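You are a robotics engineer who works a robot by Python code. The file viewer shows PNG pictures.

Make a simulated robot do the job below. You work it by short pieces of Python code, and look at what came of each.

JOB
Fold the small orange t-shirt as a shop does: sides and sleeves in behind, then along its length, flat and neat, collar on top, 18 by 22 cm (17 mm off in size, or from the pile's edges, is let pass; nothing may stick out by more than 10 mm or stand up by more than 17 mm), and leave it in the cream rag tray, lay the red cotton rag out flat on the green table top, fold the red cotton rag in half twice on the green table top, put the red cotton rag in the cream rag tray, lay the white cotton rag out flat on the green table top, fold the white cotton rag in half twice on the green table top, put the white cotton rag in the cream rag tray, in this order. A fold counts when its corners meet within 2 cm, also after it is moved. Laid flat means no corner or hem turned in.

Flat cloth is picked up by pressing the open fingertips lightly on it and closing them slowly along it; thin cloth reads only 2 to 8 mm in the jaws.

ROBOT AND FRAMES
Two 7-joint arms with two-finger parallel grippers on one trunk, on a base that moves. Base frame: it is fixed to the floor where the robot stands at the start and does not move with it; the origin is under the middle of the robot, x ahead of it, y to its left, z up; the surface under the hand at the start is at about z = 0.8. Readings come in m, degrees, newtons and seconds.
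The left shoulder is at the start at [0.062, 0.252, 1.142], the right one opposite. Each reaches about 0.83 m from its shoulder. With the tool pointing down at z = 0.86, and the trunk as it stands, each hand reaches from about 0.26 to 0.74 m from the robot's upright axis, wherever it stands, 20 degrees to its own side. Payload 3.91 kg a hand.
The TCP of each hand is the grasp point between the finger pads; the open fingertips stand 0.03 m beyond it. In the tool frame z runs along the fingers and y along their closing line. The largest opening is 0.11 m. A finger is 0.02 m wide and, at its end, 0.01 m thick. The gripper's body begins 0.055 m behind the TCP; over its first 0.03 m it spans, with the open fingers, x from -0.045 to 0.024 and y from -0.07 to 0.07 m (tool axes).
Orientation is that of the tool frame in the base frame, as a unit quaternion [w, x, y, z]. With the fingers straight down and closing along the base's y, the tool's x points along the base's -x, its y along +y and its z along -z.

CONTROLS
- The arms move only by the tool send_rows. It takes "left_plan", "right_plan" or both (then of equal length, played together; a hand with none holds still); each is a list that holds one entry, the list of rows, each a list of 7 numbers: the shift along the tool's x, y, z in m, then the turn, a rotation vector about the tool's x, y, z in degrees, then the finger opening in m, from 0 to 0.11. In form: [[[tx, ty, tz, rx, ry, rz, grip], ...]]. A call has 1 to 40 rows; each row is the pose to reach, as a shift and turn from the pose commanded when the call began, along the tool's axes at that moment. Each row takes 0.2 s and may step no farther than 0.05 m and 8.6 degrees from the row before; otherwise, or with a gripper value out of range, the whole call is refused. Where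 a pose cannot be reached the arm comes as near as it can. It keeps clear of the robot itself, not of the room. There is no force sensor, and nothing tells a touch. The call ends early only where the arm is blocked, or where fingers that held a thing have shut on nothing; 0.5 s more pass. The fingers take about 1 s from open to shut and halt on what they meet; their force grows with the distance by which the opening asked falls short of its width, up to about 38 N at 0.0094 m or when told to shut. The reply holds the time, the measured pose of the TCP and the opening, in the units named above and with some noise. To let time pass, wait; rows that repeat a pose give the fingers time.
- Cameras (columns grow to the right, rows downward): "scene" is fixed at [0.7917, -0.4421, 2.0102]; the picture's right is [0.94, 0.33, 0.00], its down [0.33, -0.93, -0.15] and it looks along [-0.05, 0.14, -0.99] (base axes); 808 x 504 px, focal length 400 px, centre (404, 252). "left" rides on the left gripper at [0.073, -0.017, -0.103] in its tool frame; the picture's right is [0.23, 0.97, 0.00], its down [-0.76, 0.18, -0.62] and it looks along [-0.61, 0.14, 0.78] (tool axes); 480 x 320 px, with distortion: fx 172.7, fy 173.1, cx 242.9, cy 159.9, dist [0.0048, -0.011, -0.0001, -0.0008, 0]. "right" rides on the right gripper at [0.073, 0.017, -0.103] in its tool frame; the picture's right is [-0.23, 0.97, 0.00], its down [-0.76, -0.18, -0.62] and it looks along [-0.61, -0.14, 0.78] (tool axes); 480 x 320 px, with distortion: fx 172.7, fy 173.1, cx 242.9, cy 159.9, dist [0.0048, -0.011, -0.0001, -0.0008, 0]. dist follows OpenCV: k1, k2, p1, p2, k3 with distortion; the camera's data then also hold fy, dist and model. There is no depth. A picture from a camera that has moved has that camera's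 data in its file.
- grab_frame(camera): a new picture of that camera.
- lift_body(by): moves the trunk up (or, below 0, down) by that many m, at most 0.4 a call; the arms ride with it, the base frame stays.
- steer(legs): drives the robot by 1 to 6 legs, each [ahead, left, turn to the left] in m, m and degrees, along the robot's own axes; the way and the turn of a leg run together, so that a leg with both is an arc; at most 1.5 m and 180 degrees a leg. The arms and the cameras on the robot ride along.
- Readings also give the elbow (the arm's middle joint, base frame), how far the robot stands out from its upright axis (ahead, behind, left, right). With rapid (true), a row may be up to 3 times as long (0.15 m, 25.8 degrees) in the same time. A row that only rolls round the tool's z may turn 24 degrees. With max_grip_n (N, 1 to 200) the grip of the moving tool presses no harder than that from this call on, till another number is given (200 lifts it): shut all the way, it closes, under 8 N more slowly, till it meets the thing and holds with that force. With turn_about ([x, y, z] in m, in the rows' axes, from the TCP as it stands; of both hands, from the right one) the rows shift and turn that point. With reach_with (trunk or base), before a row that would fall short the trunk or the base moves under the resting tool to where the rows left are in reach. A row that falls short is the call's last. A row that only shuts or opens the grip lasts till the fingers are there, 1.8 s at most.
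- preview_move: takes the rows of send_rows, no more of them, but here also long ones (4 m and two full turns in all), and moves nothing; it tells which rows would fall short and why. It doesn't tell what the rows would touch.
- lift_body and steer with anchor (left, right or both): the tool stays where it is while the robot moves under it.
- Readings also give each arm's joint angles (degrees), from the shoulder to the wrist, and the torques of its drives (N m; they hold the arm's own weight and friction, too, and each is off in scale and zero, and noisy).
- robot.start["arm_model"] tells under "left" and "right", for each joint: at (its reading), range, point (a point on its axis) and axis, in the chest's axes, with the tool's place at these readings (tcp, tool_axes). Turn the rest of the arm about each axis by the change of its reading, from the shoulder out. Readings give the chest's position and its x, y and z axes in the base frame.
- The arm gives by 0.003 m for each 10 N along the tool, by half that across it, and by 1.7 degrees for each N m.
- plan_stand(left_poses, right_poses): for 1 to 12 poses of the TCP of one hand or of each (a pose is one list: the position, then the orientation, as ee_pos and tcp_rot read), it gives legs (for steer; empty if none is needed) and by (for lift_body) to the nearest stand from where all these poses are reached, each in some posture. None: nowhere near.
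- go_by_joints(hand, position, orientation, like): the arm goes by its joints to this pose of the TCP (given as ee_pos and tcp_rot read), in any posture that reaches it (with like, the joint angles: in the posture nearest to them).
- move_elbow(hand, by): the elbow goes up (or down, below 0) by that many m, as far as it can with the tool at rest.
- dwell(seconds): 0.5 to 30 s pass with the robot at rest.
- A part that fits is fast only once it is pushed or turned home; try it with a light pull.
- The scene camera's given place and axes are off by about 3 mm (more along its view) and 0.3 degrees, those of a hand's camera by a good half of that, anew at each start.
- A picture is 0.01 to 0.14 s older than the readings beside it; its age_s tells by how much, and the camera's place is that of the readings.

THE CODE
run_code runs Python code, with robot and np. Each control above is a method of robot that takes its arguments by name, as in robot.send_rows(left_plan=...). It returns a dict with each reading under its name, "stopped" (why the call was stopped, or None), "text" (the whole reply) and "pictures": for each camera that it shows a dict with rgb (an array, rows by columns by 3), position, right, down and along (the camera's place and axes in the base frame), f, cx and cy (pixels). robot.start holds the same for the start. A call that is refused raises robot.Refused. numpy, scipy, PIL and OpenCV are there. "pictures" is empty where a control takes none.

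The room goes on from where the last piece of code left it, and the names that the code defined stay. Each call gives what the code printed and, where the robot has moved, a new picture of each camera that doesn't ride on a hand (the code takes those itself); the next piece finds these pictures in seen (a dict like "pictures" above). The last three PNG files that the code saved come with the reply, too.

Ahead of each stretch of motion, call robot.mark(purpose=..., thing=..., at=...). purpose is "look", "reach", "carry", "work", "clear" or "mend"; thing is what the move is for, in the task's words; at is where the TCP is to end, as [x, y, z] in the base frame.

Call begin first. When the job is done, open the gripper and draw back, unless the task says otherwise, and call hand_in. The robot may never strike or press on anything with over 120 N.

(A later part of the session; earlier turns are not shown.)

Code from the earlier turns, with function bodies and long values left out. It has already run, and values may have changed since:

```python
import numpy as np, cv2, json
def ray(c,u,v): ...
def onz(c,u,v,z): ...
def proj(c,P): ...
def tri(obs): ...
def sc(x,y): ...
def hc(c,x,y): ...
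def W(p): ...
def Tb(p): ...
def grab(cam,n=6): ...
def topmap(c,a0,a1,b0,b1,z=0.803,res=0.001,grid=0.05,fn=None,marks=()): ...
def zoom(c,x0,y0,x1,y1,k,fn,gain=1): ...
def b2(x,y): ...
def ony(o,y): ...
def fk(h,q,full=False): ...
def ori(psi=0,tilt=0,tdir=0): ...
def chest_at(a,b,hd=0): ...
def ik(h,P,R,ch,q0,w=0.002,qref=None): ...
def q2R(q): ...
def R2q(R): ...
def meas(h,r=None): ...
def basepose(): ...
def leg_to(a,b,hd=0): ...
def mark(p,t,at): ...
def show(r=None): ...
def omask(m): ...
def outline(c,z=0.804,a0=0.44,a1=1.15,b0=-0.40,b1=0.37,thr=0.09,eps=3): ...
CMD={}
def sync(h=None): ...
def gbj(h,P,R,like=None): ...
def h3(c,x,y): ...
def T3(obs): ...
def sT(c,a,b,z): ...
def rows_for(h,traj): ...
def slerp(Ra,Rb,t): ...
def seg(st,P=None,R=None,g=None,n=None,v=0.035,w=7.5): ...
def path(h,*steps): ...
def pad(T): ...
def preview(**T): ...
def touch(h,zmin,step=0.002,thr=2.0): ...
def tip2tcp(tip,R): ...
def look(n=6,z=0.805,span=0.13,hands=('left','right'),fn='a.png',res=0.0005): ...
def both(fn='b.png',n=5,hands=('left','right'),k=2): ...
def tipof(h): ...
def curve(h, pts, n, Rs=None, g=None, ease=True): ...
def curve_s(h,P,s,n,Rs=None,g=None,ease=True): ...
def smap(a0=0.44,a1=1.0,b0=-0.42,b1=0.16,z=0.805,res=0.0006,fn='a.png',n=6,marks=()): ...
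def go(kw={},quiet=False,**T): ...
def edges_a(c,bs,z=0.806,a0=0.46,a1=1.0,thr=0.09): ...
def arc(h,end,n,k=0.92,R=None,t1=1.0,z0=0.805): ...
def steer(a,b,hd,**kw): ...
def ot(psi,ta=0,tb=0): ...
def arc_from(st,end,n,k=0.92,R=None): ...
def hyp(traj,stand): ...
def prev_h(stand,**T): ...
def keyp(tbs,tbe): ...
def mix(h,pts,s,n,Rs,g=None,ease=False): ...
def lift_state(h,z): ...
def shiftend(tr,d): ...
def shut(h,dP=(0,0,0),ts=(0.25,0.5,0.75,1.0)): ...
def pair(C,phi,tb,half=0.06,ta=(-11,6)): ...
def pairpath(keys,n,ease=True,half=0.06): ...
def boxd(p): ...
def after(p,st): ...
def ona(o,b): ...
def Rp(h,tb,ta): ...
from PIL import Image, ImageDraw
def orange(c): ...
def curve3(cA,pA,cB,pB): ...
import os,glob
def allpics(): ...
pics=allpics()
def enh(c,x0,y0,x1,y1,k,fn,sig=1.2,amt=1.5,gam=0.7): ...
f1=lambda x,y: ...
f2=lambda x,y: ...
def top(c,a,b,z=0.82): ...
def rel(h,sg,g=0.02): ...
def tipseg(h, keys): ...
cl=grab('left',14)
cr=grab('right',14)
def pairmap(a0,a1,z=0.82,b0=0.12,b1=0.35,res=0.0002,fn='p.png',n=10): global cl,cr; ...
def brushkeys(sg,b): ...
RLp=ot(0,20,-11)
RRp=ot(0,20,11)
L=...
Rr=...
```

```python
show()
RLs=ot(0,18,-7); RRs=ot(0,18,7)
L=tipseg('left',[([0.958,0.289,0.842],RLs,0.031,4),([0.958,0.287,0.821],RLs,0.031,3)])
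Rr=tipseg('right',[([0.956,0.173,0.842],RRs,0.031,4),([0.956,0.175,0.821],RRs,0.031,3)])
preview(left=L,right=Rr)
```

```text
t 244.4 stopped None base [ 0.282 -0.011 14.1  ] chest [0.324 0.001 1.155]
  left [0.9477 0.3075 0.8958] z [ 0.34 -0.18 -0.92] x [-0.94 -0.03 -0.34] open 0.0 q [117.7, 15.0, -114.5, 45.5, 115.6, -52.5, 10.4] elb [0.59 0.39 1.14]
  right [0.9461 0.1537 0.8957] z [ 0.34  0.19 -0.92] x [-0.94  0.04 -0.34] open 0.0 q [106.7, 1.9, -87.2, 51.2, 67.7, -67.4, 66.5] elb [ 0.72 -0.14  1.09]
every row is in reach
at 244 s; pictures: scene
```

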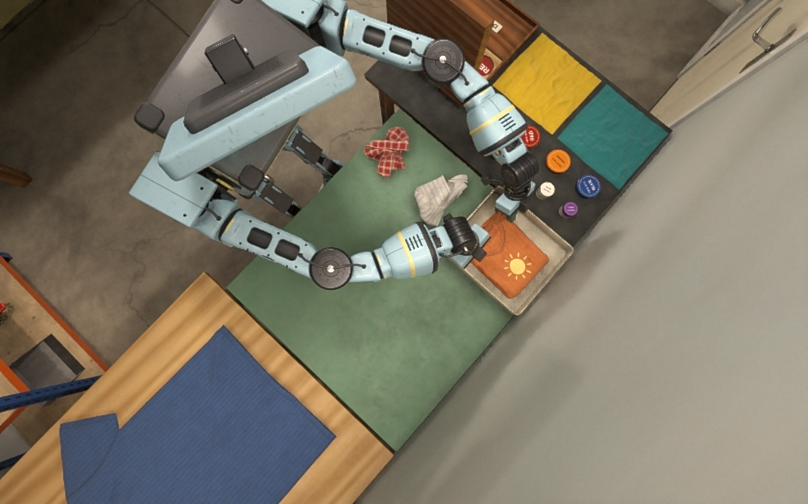

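```python
mark('reach','orange t-shirt shoulders',[0.948,0.231,0.85])
go(left=L,right=Rr)
pairmap(0.89,1.0,fn='p0.png',n=6)
def shut2(h,dz=0.001,gs=(0.02,0.01,0.0),dP=(0,0,0)):
    p,R,g=CMD[h]; n=len(gs)
    return [[p+(np.array(dP)+[0,0,dz])*(i+1)/n,R,gg] for i,gg in enumerate(gs)]
go(left=shut2('left',0.001,(0.025,0.019,0.013,0.006,0.0,0.0)),right=shut2('right',0.001,(0.025,0.019,0.013,0.006,0.0,0.0)))
pairmap(0.89,1.0,n=8)
```

```text
left t 246.3 tip [0.9575 0.2868 0.8212] err mm [-0.6 -0.2  0.2] deg [ 0.1 -0.2 -0.2] open 0.031 q [ 113    9 -116   40  112  -52   12] tq [23.6, 0.43, 4.63, -2.59]
right t 246.3 tip [0.9555 0.1746 0.8219] err mm [-0.6 -0.5  0.9] deg [ 0.1 -0.3  0. ] open 0.031 q [103  -9 -87  32  68 -66  58] tq [17.14, -2.49, 3.84, -0.09]
cams [0.8461 0.2847 0.9262] [0.8455 0.1767 0.9268]
left t 254.1 tip [0.9579 0.2862 0.8222] err mm [-0.2 -0.7  0.2] deg [-0.2 -0.3 -0.1] open 0.0036 q [ 113    9 -116   39  112  -52   12] tq [24.12, 2.39, 4.02, -2.8]
right t 254.1 tip [0.9558 0.1751 0.8218] err mm [-0.2  0.1 -0.2] deg [-0.  0.  0.] open 0.0031 q [103 -10 -87  30  68 -66  57] tq [17.15, -0.38, 3.83, 0.36]
cams [0.8466 0.2841 0.927 ] [0.8462 0.1774 0.9271]
at 254 s; pictures: scene, p0.png, p.png
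```

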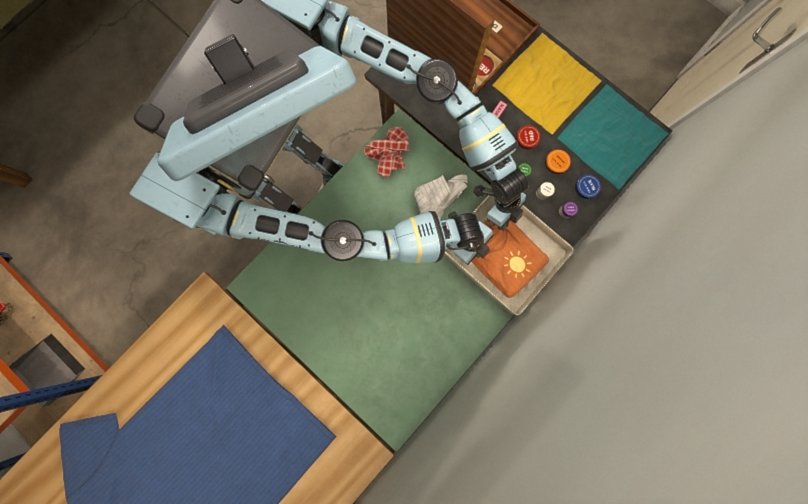

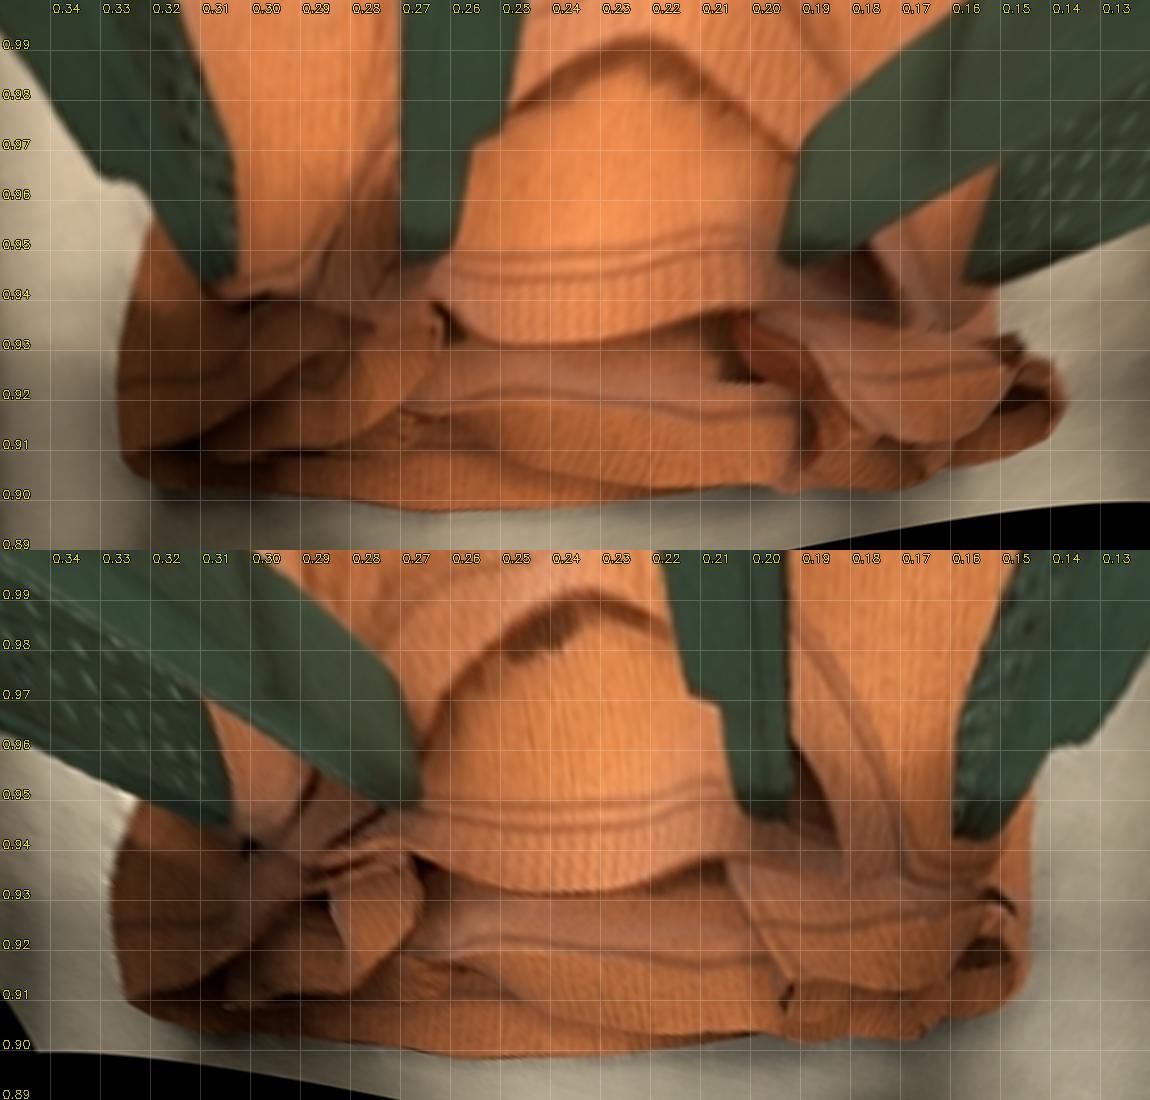

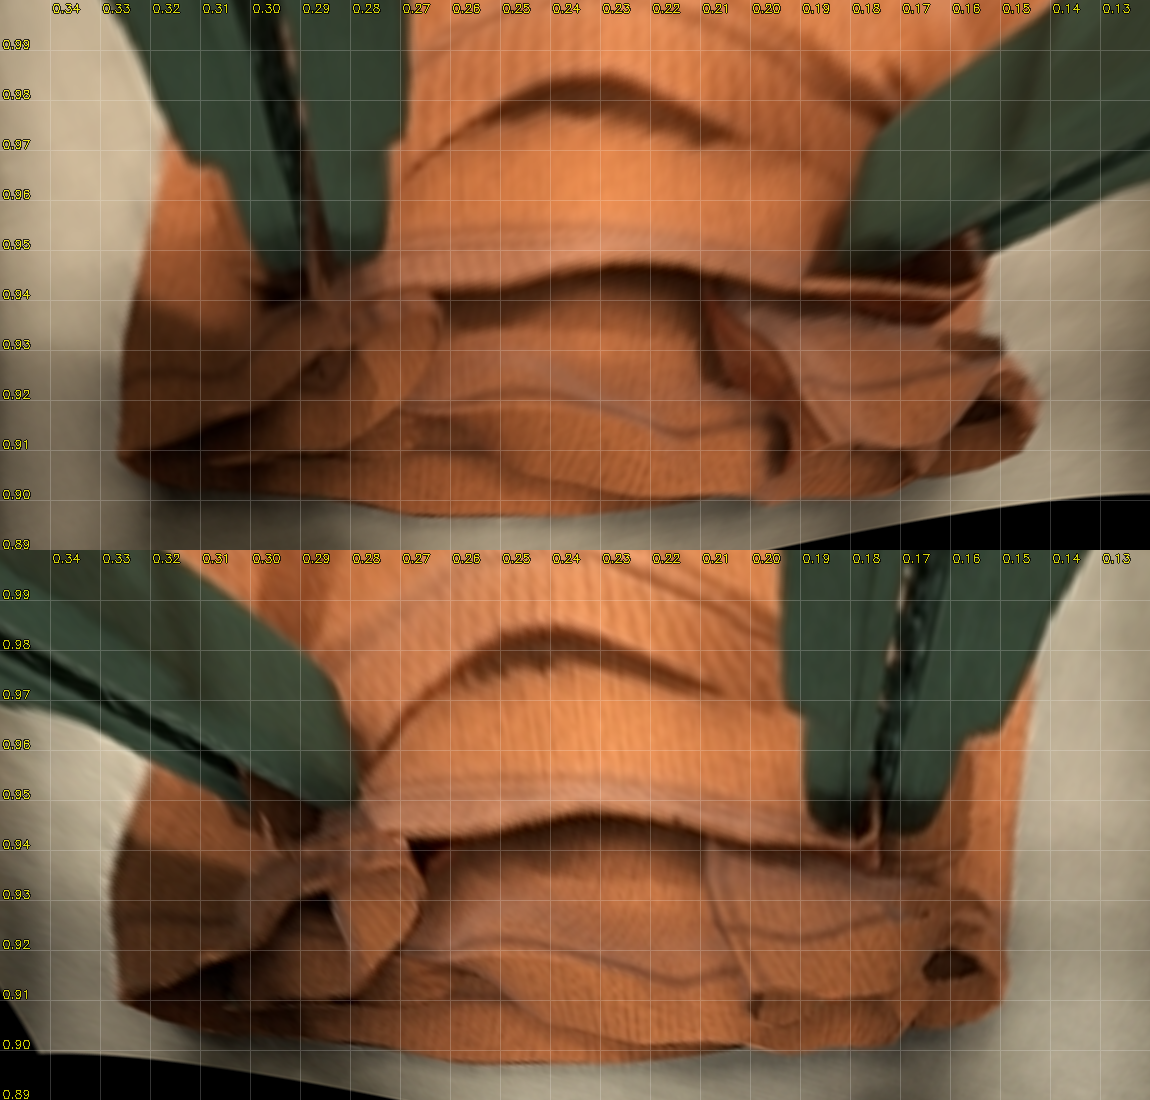

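```python
mark('work','orange t-shirt shoulders',[0.948,0.231,0.90])
L=tipseg('left',[([0.959,0.287,0.845],RLs,0.0,3),([0.958,0.287,0.875],RLs,0.0,3)])
Rr=tipseg('right',[([0.957,0.176,0.845],RRs,0.0,3),([0.956,0.177,0.875],RRs,0.0,3)])
go(left=L,right=Rr)
both('h.png',8)
pairmap(0.88,1.0,n=8)
smap(0.82,1.18,0.06,0.42,0.82,0.0004,'m.png',6)
```

```text
left t 255.7 tip [0.958  0.2862 0.8749] err mm [-0.1 -0.8 -0.1] deg [-0.1 -0.3 -0.1] open 0.0036 q [ 119   11 -116   45  114  -55   15] tq [24.27, 2.32, 4.91, -2.96]
right t 255.7 tip [0.9553 0.1771 0.8754] err mm [-0.7  0.1  0.4] deg [-0.1  0.1  0.2] open 0.0031 q [108  -8 -85  36  68 -72  59] tq [17.88, -0.04, 4.26, 0.31]
cams [0.8465 0.2841 0.9797] [0.846  0.1793 0.9805]
at 256 s; pictures: scene, h.png, p.png, m.png
```

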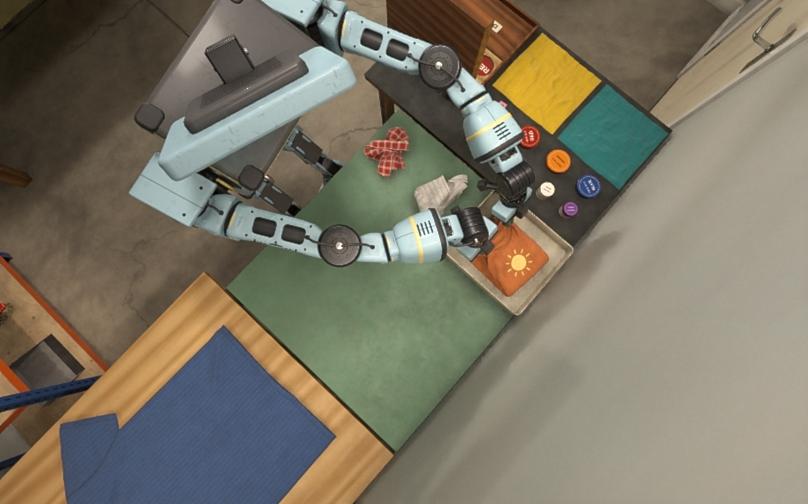

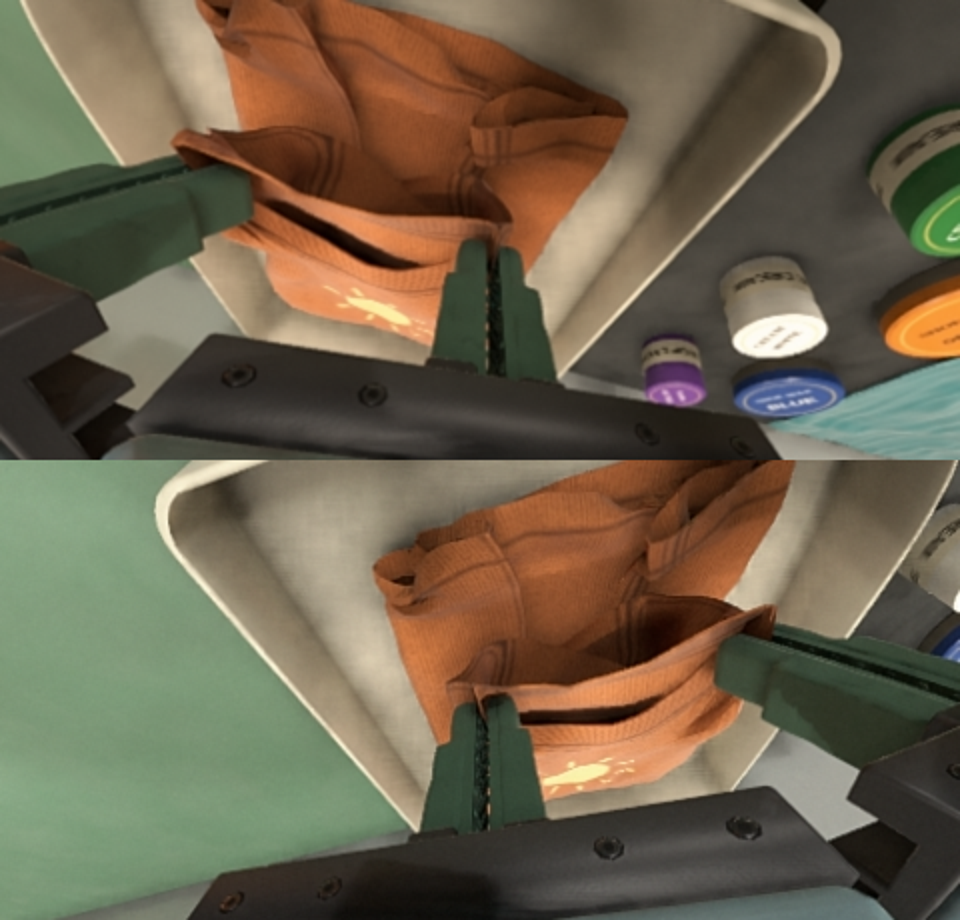

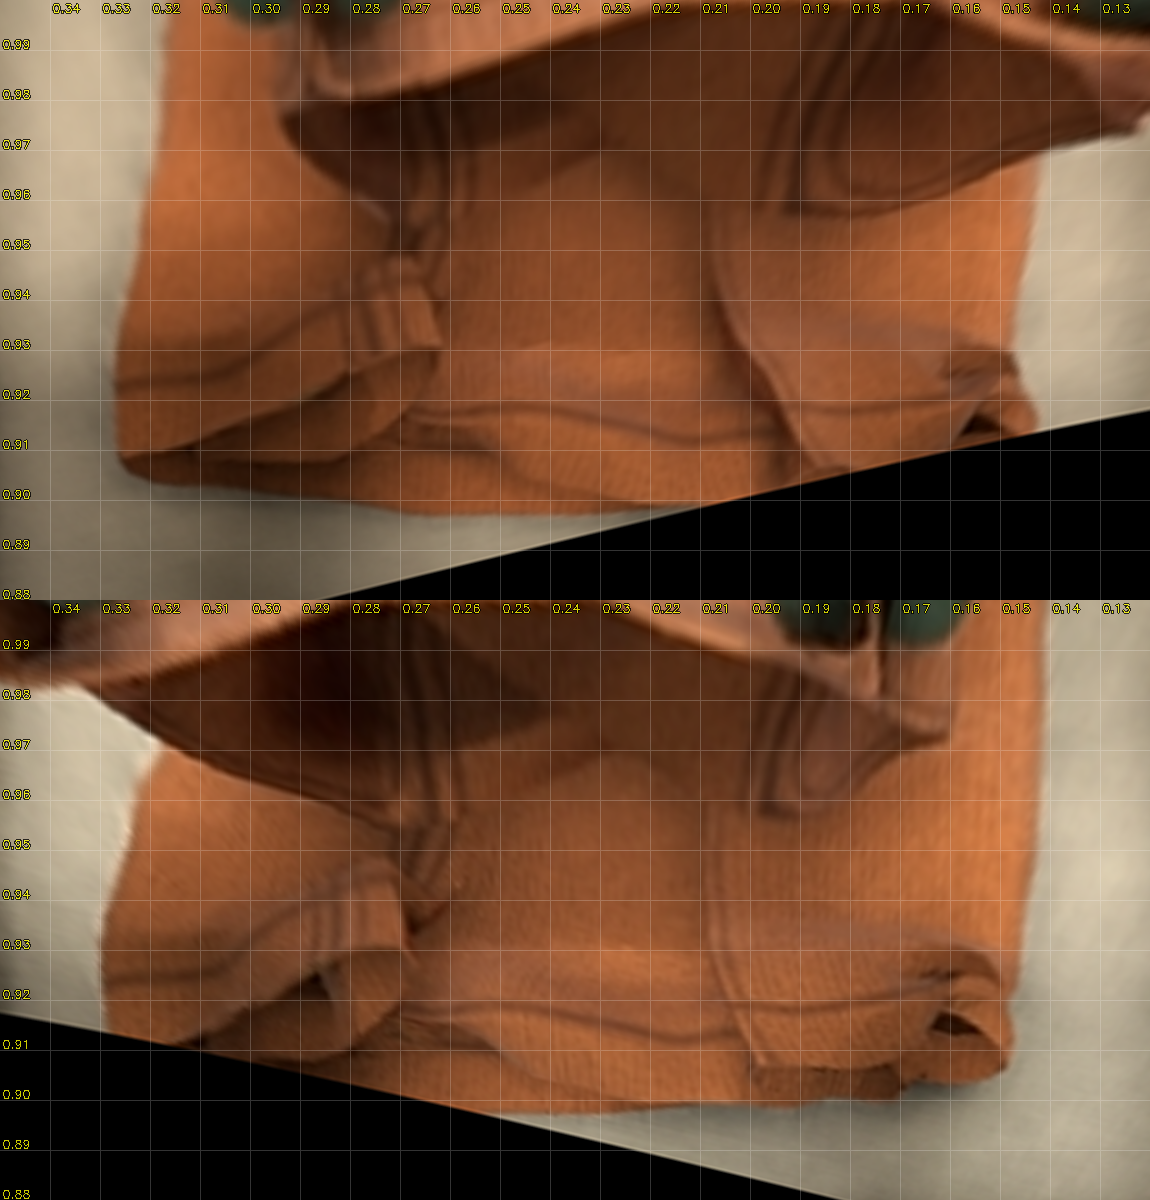

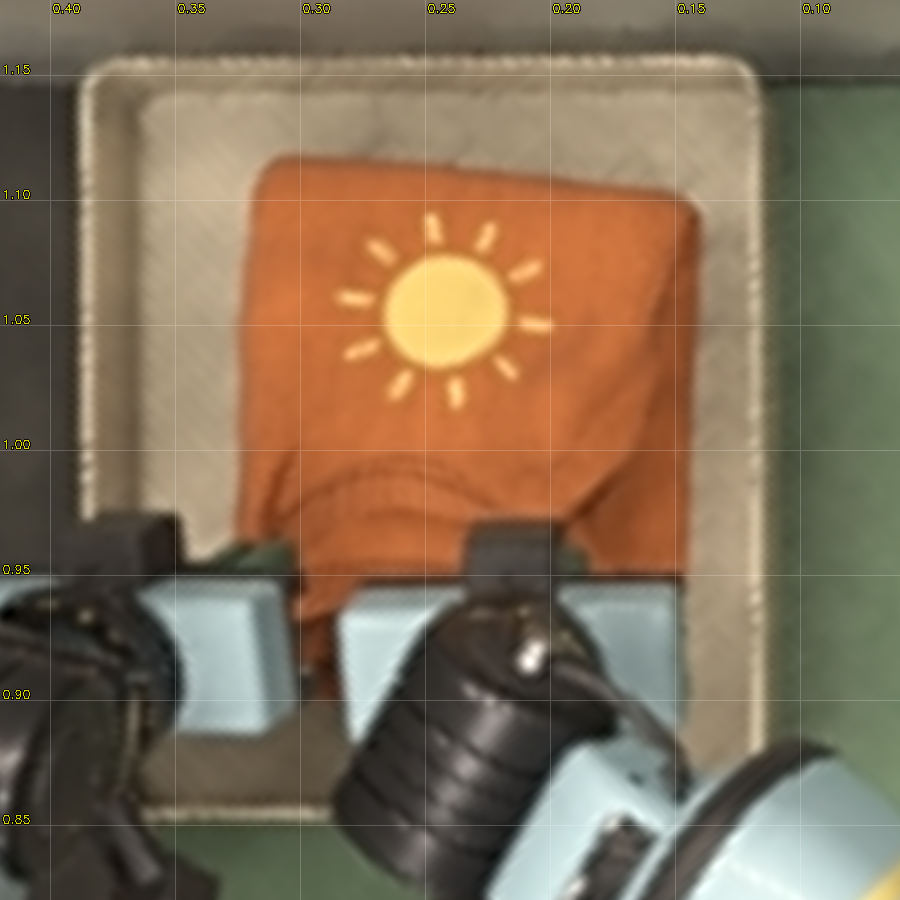

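```python
L=tipseg('left',[([0.943,0.290,0.877],RLs,0.0,4)])
Rr=tipseg('right',[([0.949,0.180,0.875],RRs,0.0,4)])
go(left=L,right=Rr)
pairmap(0.87,0.99,n=8)
smap(0.82,1.18,0.06,0.42,0.82,0.0004,'m.png',6)
```

```text
left t 257.0 tip [0.9427 0.289  0.8768] err mm [-0.4 -1.  -0.2] deg [-0.1 -0.3 -0.1] open 0.0036 q [ 121   15 -118   53  112  -53   19] tq [23.99, 1.7, 4.99, -3.46]
right t 257.0 tip [0.9489 0.1797 0.8753] err mm [-0.1 -0.3  0.3] deg [-0.1  0.   0.2] open 0.0031 q [108  -7 -85  39  68 -72  61] tq [17.14, -0.73, 4.4, 0.02]
cams [0.8314 0.2869 0.9816] [0.8396 0.1821 0.9806]
at 257 s; pictures: scene, p.png, m.png
```

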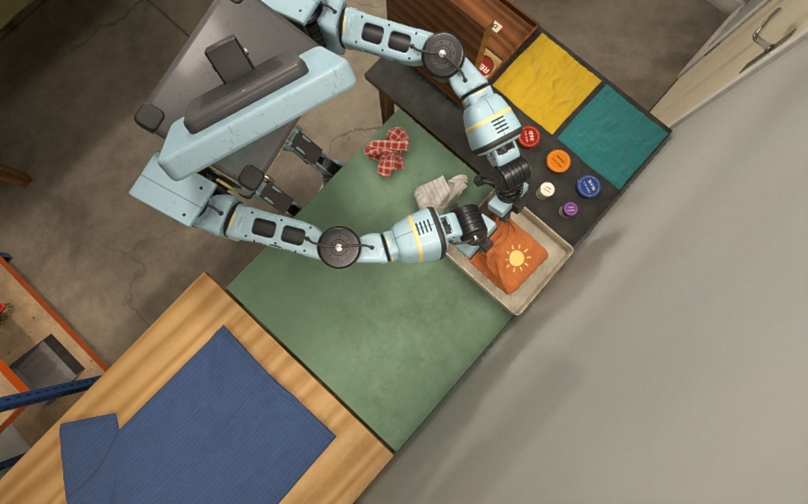

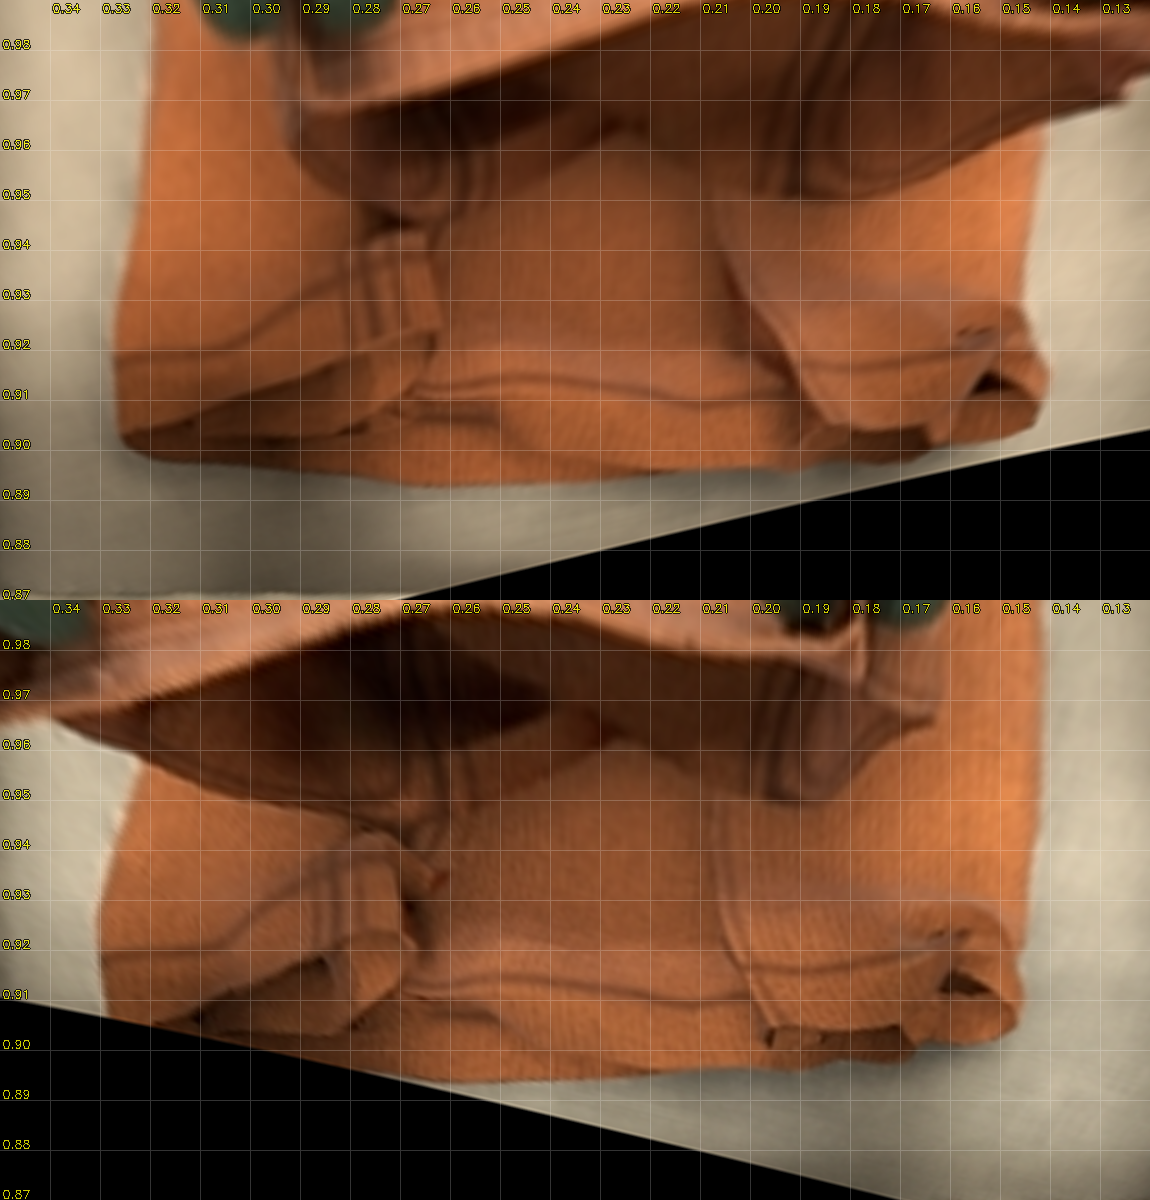

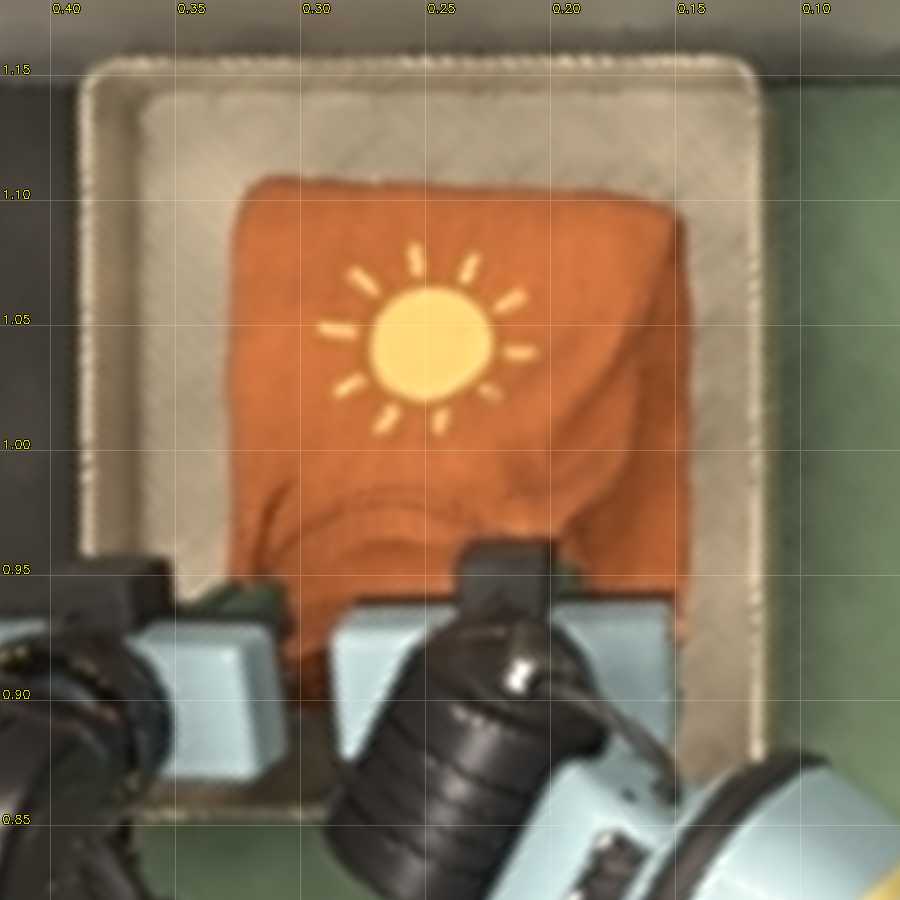

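```python
L=tipseg('left',[([0.936,0.290,0.850],RLs,0.0,3),([0.933,0.290,0.823],RLs,0.0,4)])
Rr=tipseg('right',[([0.940,0.179,0.849],RRs,0.0,3),([0.936,0.178,0.823],RRs,0.0,4)])
go(left=L,right=Rr)
mark('clear','orange t-shirt',[0.93,0.233,0.90])
L=tipseg('left',[([0.933,0.2915,0.8215],RLs,0.014,3),([0.933,0.293,0.822],RLs,0.029,4),([0.934,0.294,0.845],RLs,0.031,2),([0.942,0.305,0.872],RLp,0.031,3)])
Rr=tipseg('right',[([0.936,0.1765,0.8215],RRs,0.014,3),([0.936,0.175,0.822],RRs,0.029,4),([0.937,0.174,0.845],RRs,0.031,2),([0.942,0.150,0.872],RRp,0.031,3)])
go(left=L,right=Rr)
pairmap(0.87,1.0,n=8)
smap(0.82,1.18,0.06,0.42,0.82,0.0004,'m.png',6)
```

```text
left t 258.9 tip [0.9323 0.2889 0.8236] err mm [-0.9 -1.1  0.5] deg [-0.  -0.4 -0.1] open 0.0036 q [ 117   15 -120   54  110  -48   20] tq [23.42, 2.13, 5.09, -3.02]
right t 258.9 tip [0.9356 0.1779 0.8234] err mm [-0.4 -0.1  0.4] deg [-0.1  0.   0.2] open 0.0031 q [104  -6 -89  41  67 -68  65] tq [17.24, -0.4, 4.89, 0.08]
left t 266.9 tip [0.9418 0.3043 0.8724] err mm [-0.2 -0.8  0.3] deg [ 0. -0.  0.] open 0.0322 q [ 119   19 -114   54  112  -51   15] tq [23.85, 1.12, 5.79, -2.46]
right t 266.9 tip [0.9418 0.1492 0.8728] err mm [-0.3 -0.8  0.7] deg [ 0. -0.  0.] open 0.0319 q [107   6 -88  60  67 -69  71] tq [16.97, -1.31, 6.86, -0.21]
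cams [0.8271 0.3099 0.9733] [0.8285 0.1434 0.9737]
at 267 s; pictures: scene, p.png, m.png
```

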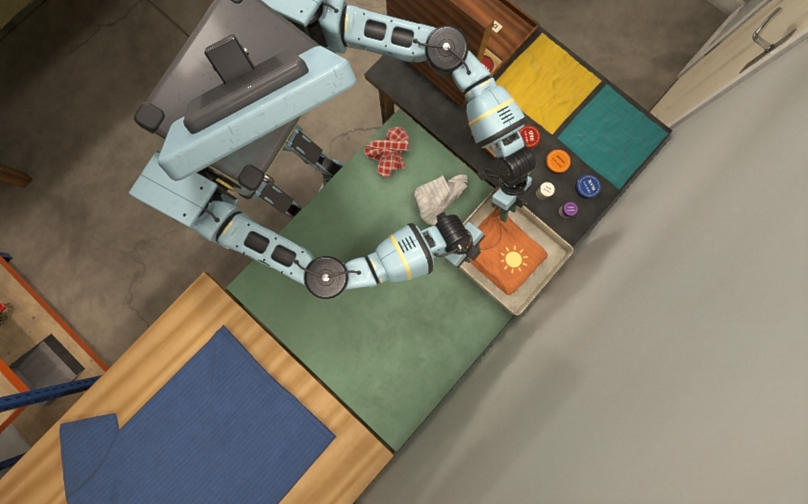

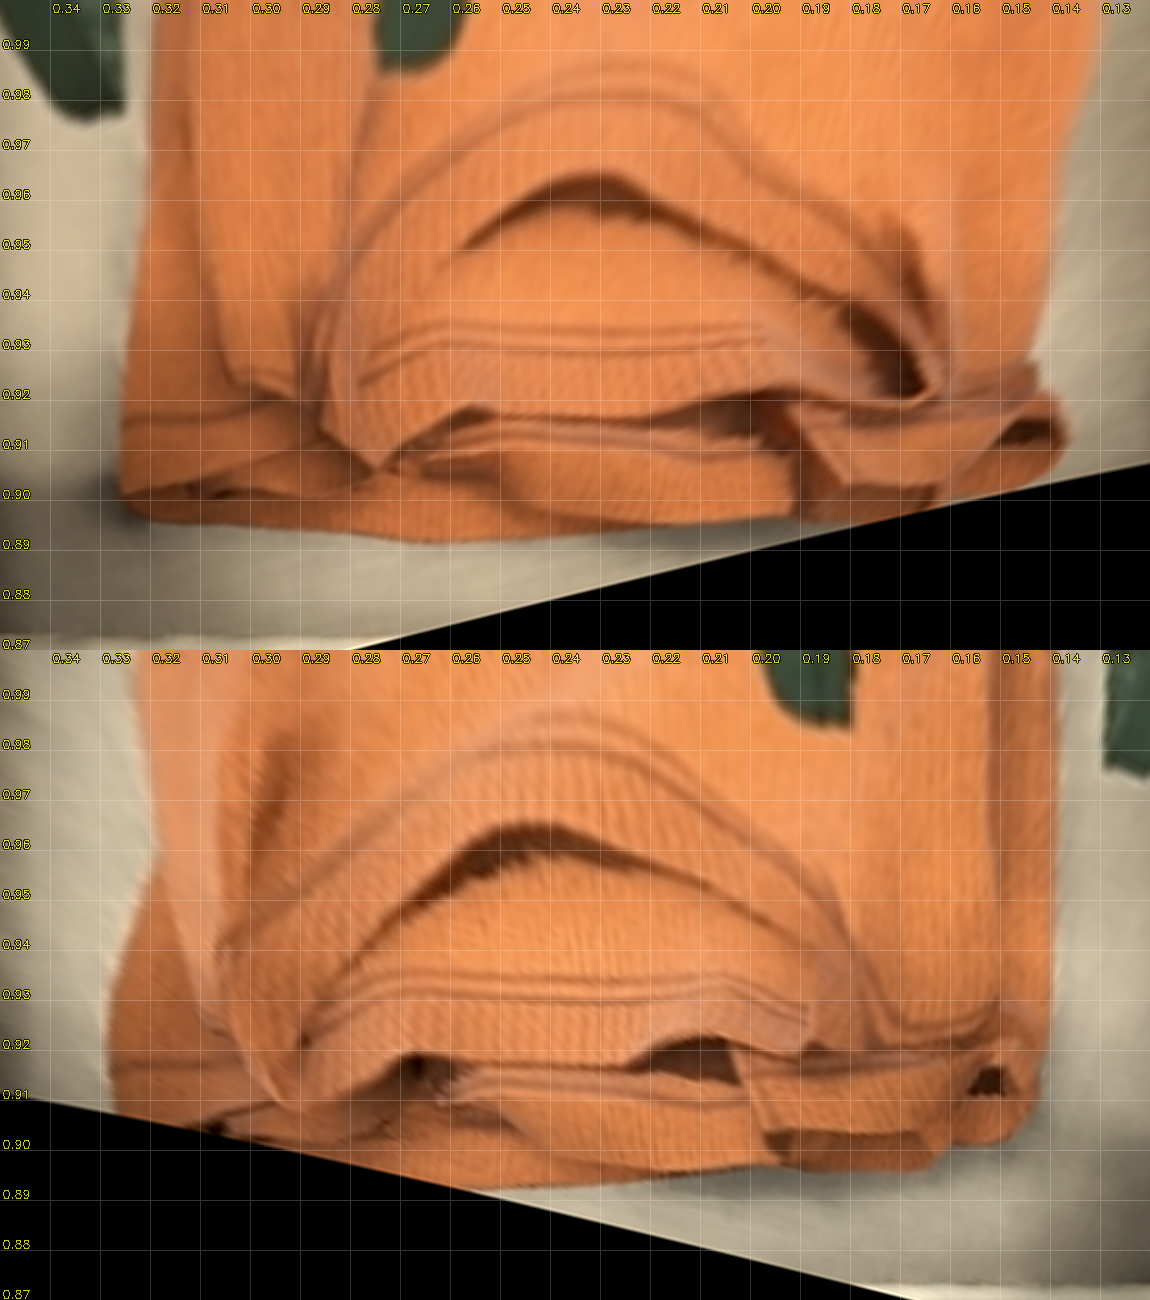

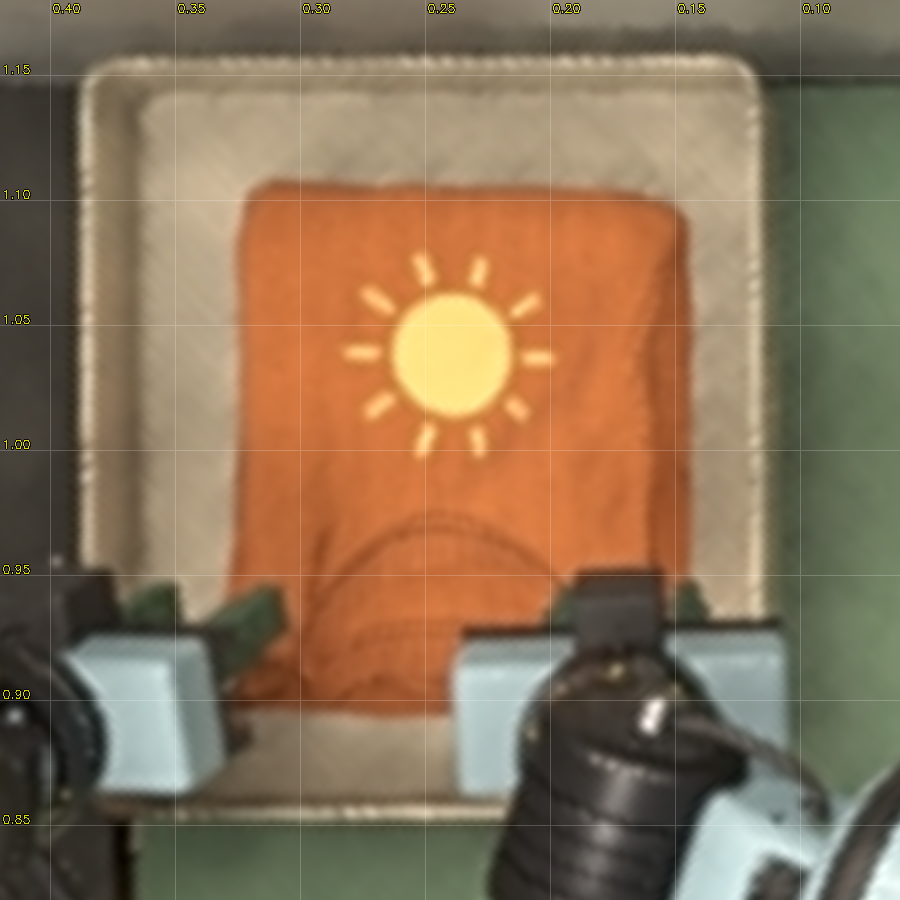

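```python
show()
smap(0.44,0.63,0.14,0.36,0.82,0.0002,'m.png',24)
smap(0.64,0.83,0.13,0.37,0.82,0.0002,'w.png',24)
for k in ['L0','R0','L1','R1','L2','R2','R3']:
    c=pics[k]; p=np.ravel(proj(c,W(np.array([0.53,0.245,0.82])))); p2=np.ravel(proj(c,W(np.array([0.74,0.24,0.82])))); print(k,Tb(c['position']).round(2),p.round(),p2.round())
```

```text
t 266.9 stopped None base [ 0.282 -0.011 14.1  ] chest [0.324 0.001 1.155]
  left [0.9316 0.3099 0.9   ] z [ 0.34 -0.19 -0.92] x [-0.94 -0.03 -0.34] open 0.0322 q [119.4, 19.2, -114.5, 53.9, 112.5, -51.1, 15.1] elb [0.57 0.41 1.15]
  right [0.9316 0.1436 0.9004] z [ 0.34  0.19 -0.92] x [-0.94  0.03 -0.34] open 0.0319 q [107.1, 5.7, -87.6, 59.6, 66.6, -69.3, 70.8] elb [ 0.72 -0.16  1.1 ]
L0 [0.36 0.21 1.23] [215. 102.] [178. 157.]
R0 [ 0.45 -0.14  1.15] [418. 117.] [357. 186.]
L1 [ 0.62 -0.08  1.23] [427.  14.] [358. 116.]
R1 [ 0.56 -0.44  1.15] [-16854.   2604.] [-16854.    101.]
L2 [0.86 0.13 0.99] [ -16854. 3786179.] [-16854.   2377.]
R2 [ 0.86 -0.41  0.99] [407. 277.] [331. 284.]
R3 [ 0.67 -0.98  0.96] [-1.6854e+04 -6.9267e+08] [  -16854. -2471814.]
at 267 s; pictures: m.png, w.png
```

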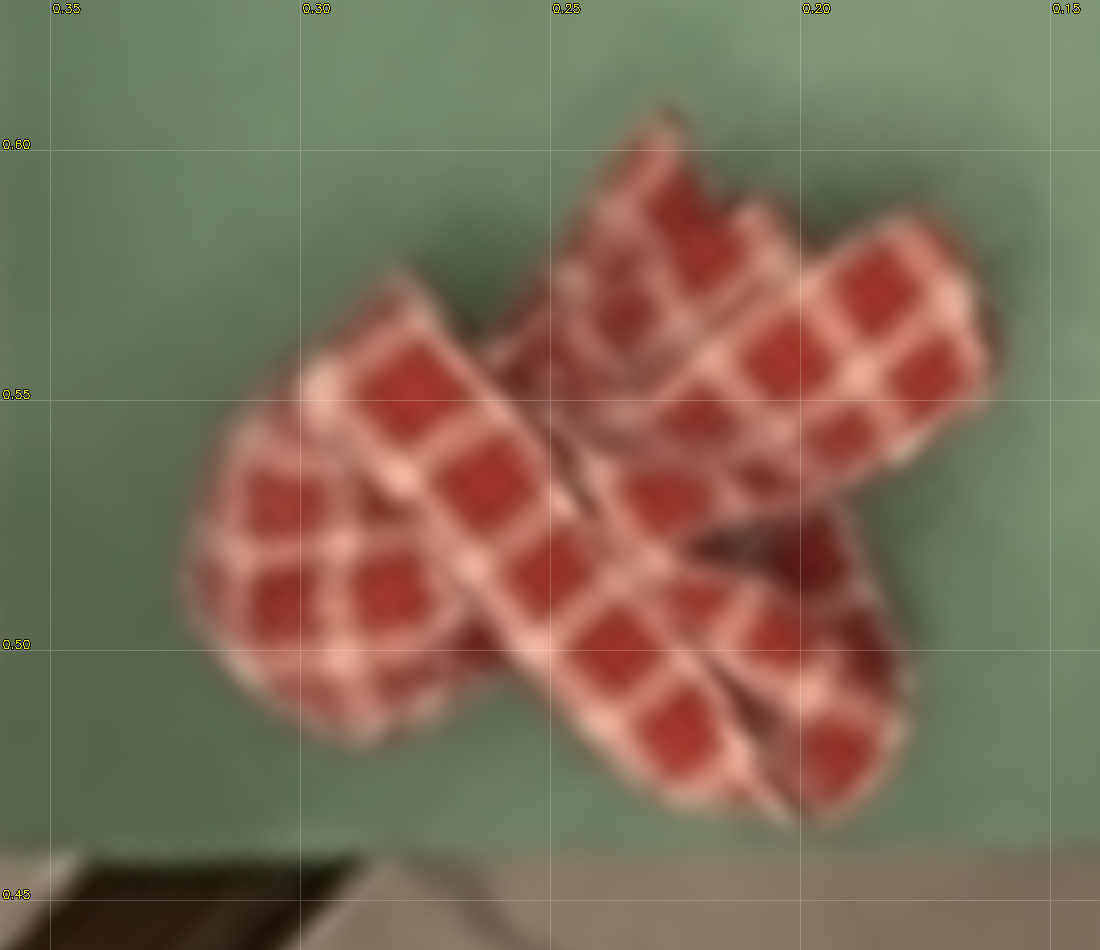

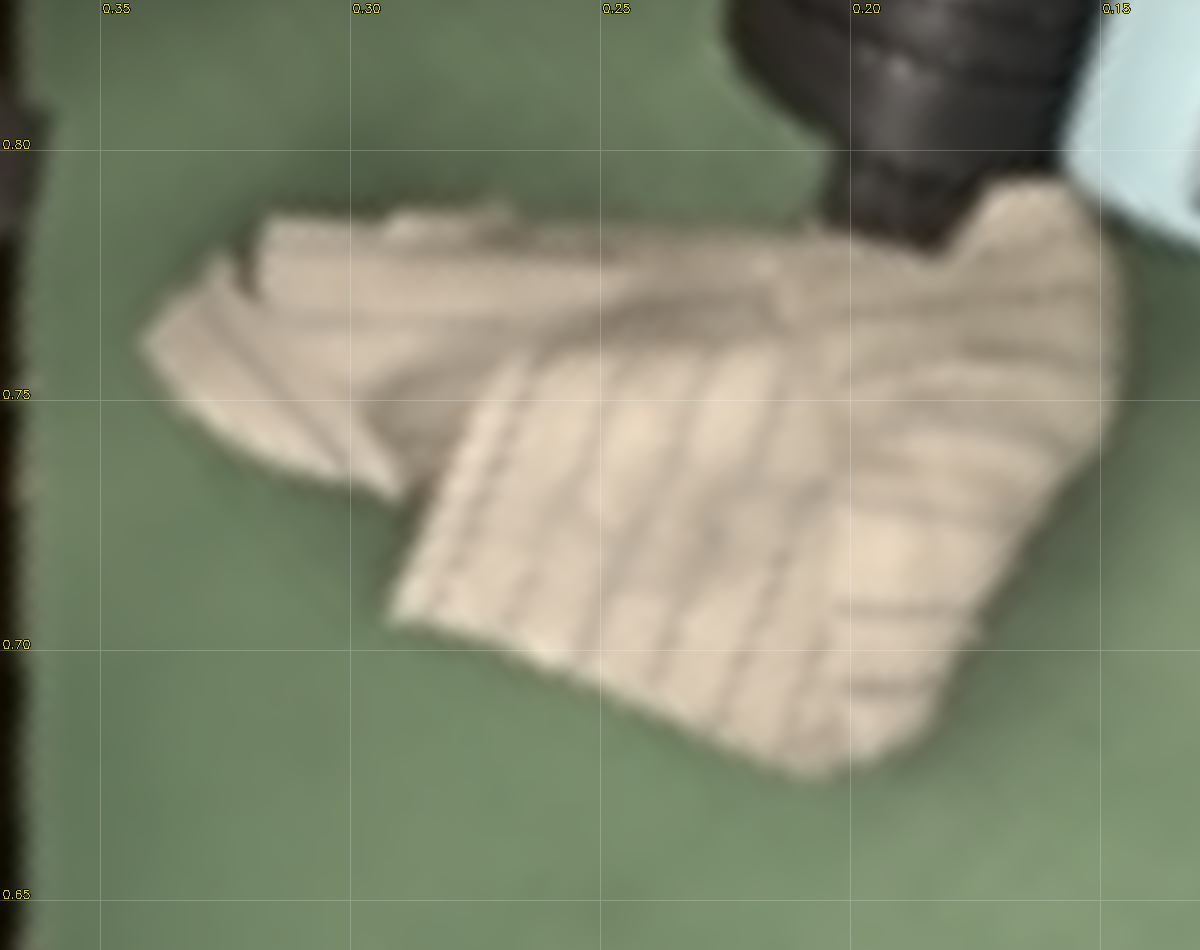

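```python
mark('clear','orange t-shirt',[0.92,0.23,0.98])
L=tipseg('left',[([0.945,0.295,0.955],ot(0,20,-6),0.04,4)])
Rr=tipseg('right',[([0.94,0.11,0.955],ot(0,20,6),0.04,4)])
go(left=L,right=Rr)
cl=grab('left',8); cr=grab('right',8); TR1={'left':cl,'right':cr}
both('h.png',6)
mark('reach','red cotton rag',[0.91,0.0,0.98])
steer(0.205,-0.135,0.0)
smap(0.82,1.18,0.06,0.42,0.82,0.0004,'m.png',10)
```

```text
left t 268.3 tip [0.9445 0.2945 0.955 ] err mm [-0.6 -0.4 -0. ] deg [-0.3 -0.1  0.1] open 0.0408 q [ 129   17 -116   57  112  -58   21] tq [23.58, 1.34, 6.15, -2.87]
right t 268.3 tip [0.9396 0.1096 0.9549] err mm [-0.3 -0.5 -0. ] deg [ 0.3  0.2 -0.1] open 0.0413 q [115  11 -86  67  71 -81  71] tq [17.7, 0.42, 7.32, -0.5]
['stands out: [0.74, 0.29, 0.4, 0.35]']
t 270.3 stopped None base [ 0.207 -0.132 -0.2  ] chest [ 0.247 -0.134  1.155]
  left [0.9124 0.0053 0.984 ] z [ 0.31 -0.18 -0.93] x [-0.91  0.21 -0.34] open 0.0408 q [129.1, 17.3, -116.4, 56.5, 111.8, -58.1, 20.9] elb [0.59 0.19 1.21]
  right [ 0.8606 -0.1797  0.9835] z [ 0.35  0.02 -0.94] x [-0.91  0.25 -0.34] open 0.0413 q [115.1, 10.7, -85.9, 67.0, 71.1, -80.8, 70.9] elb [ 0.6  -0.42  1.14]
at 270 s; pictures: scene, h.png, m.png
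```

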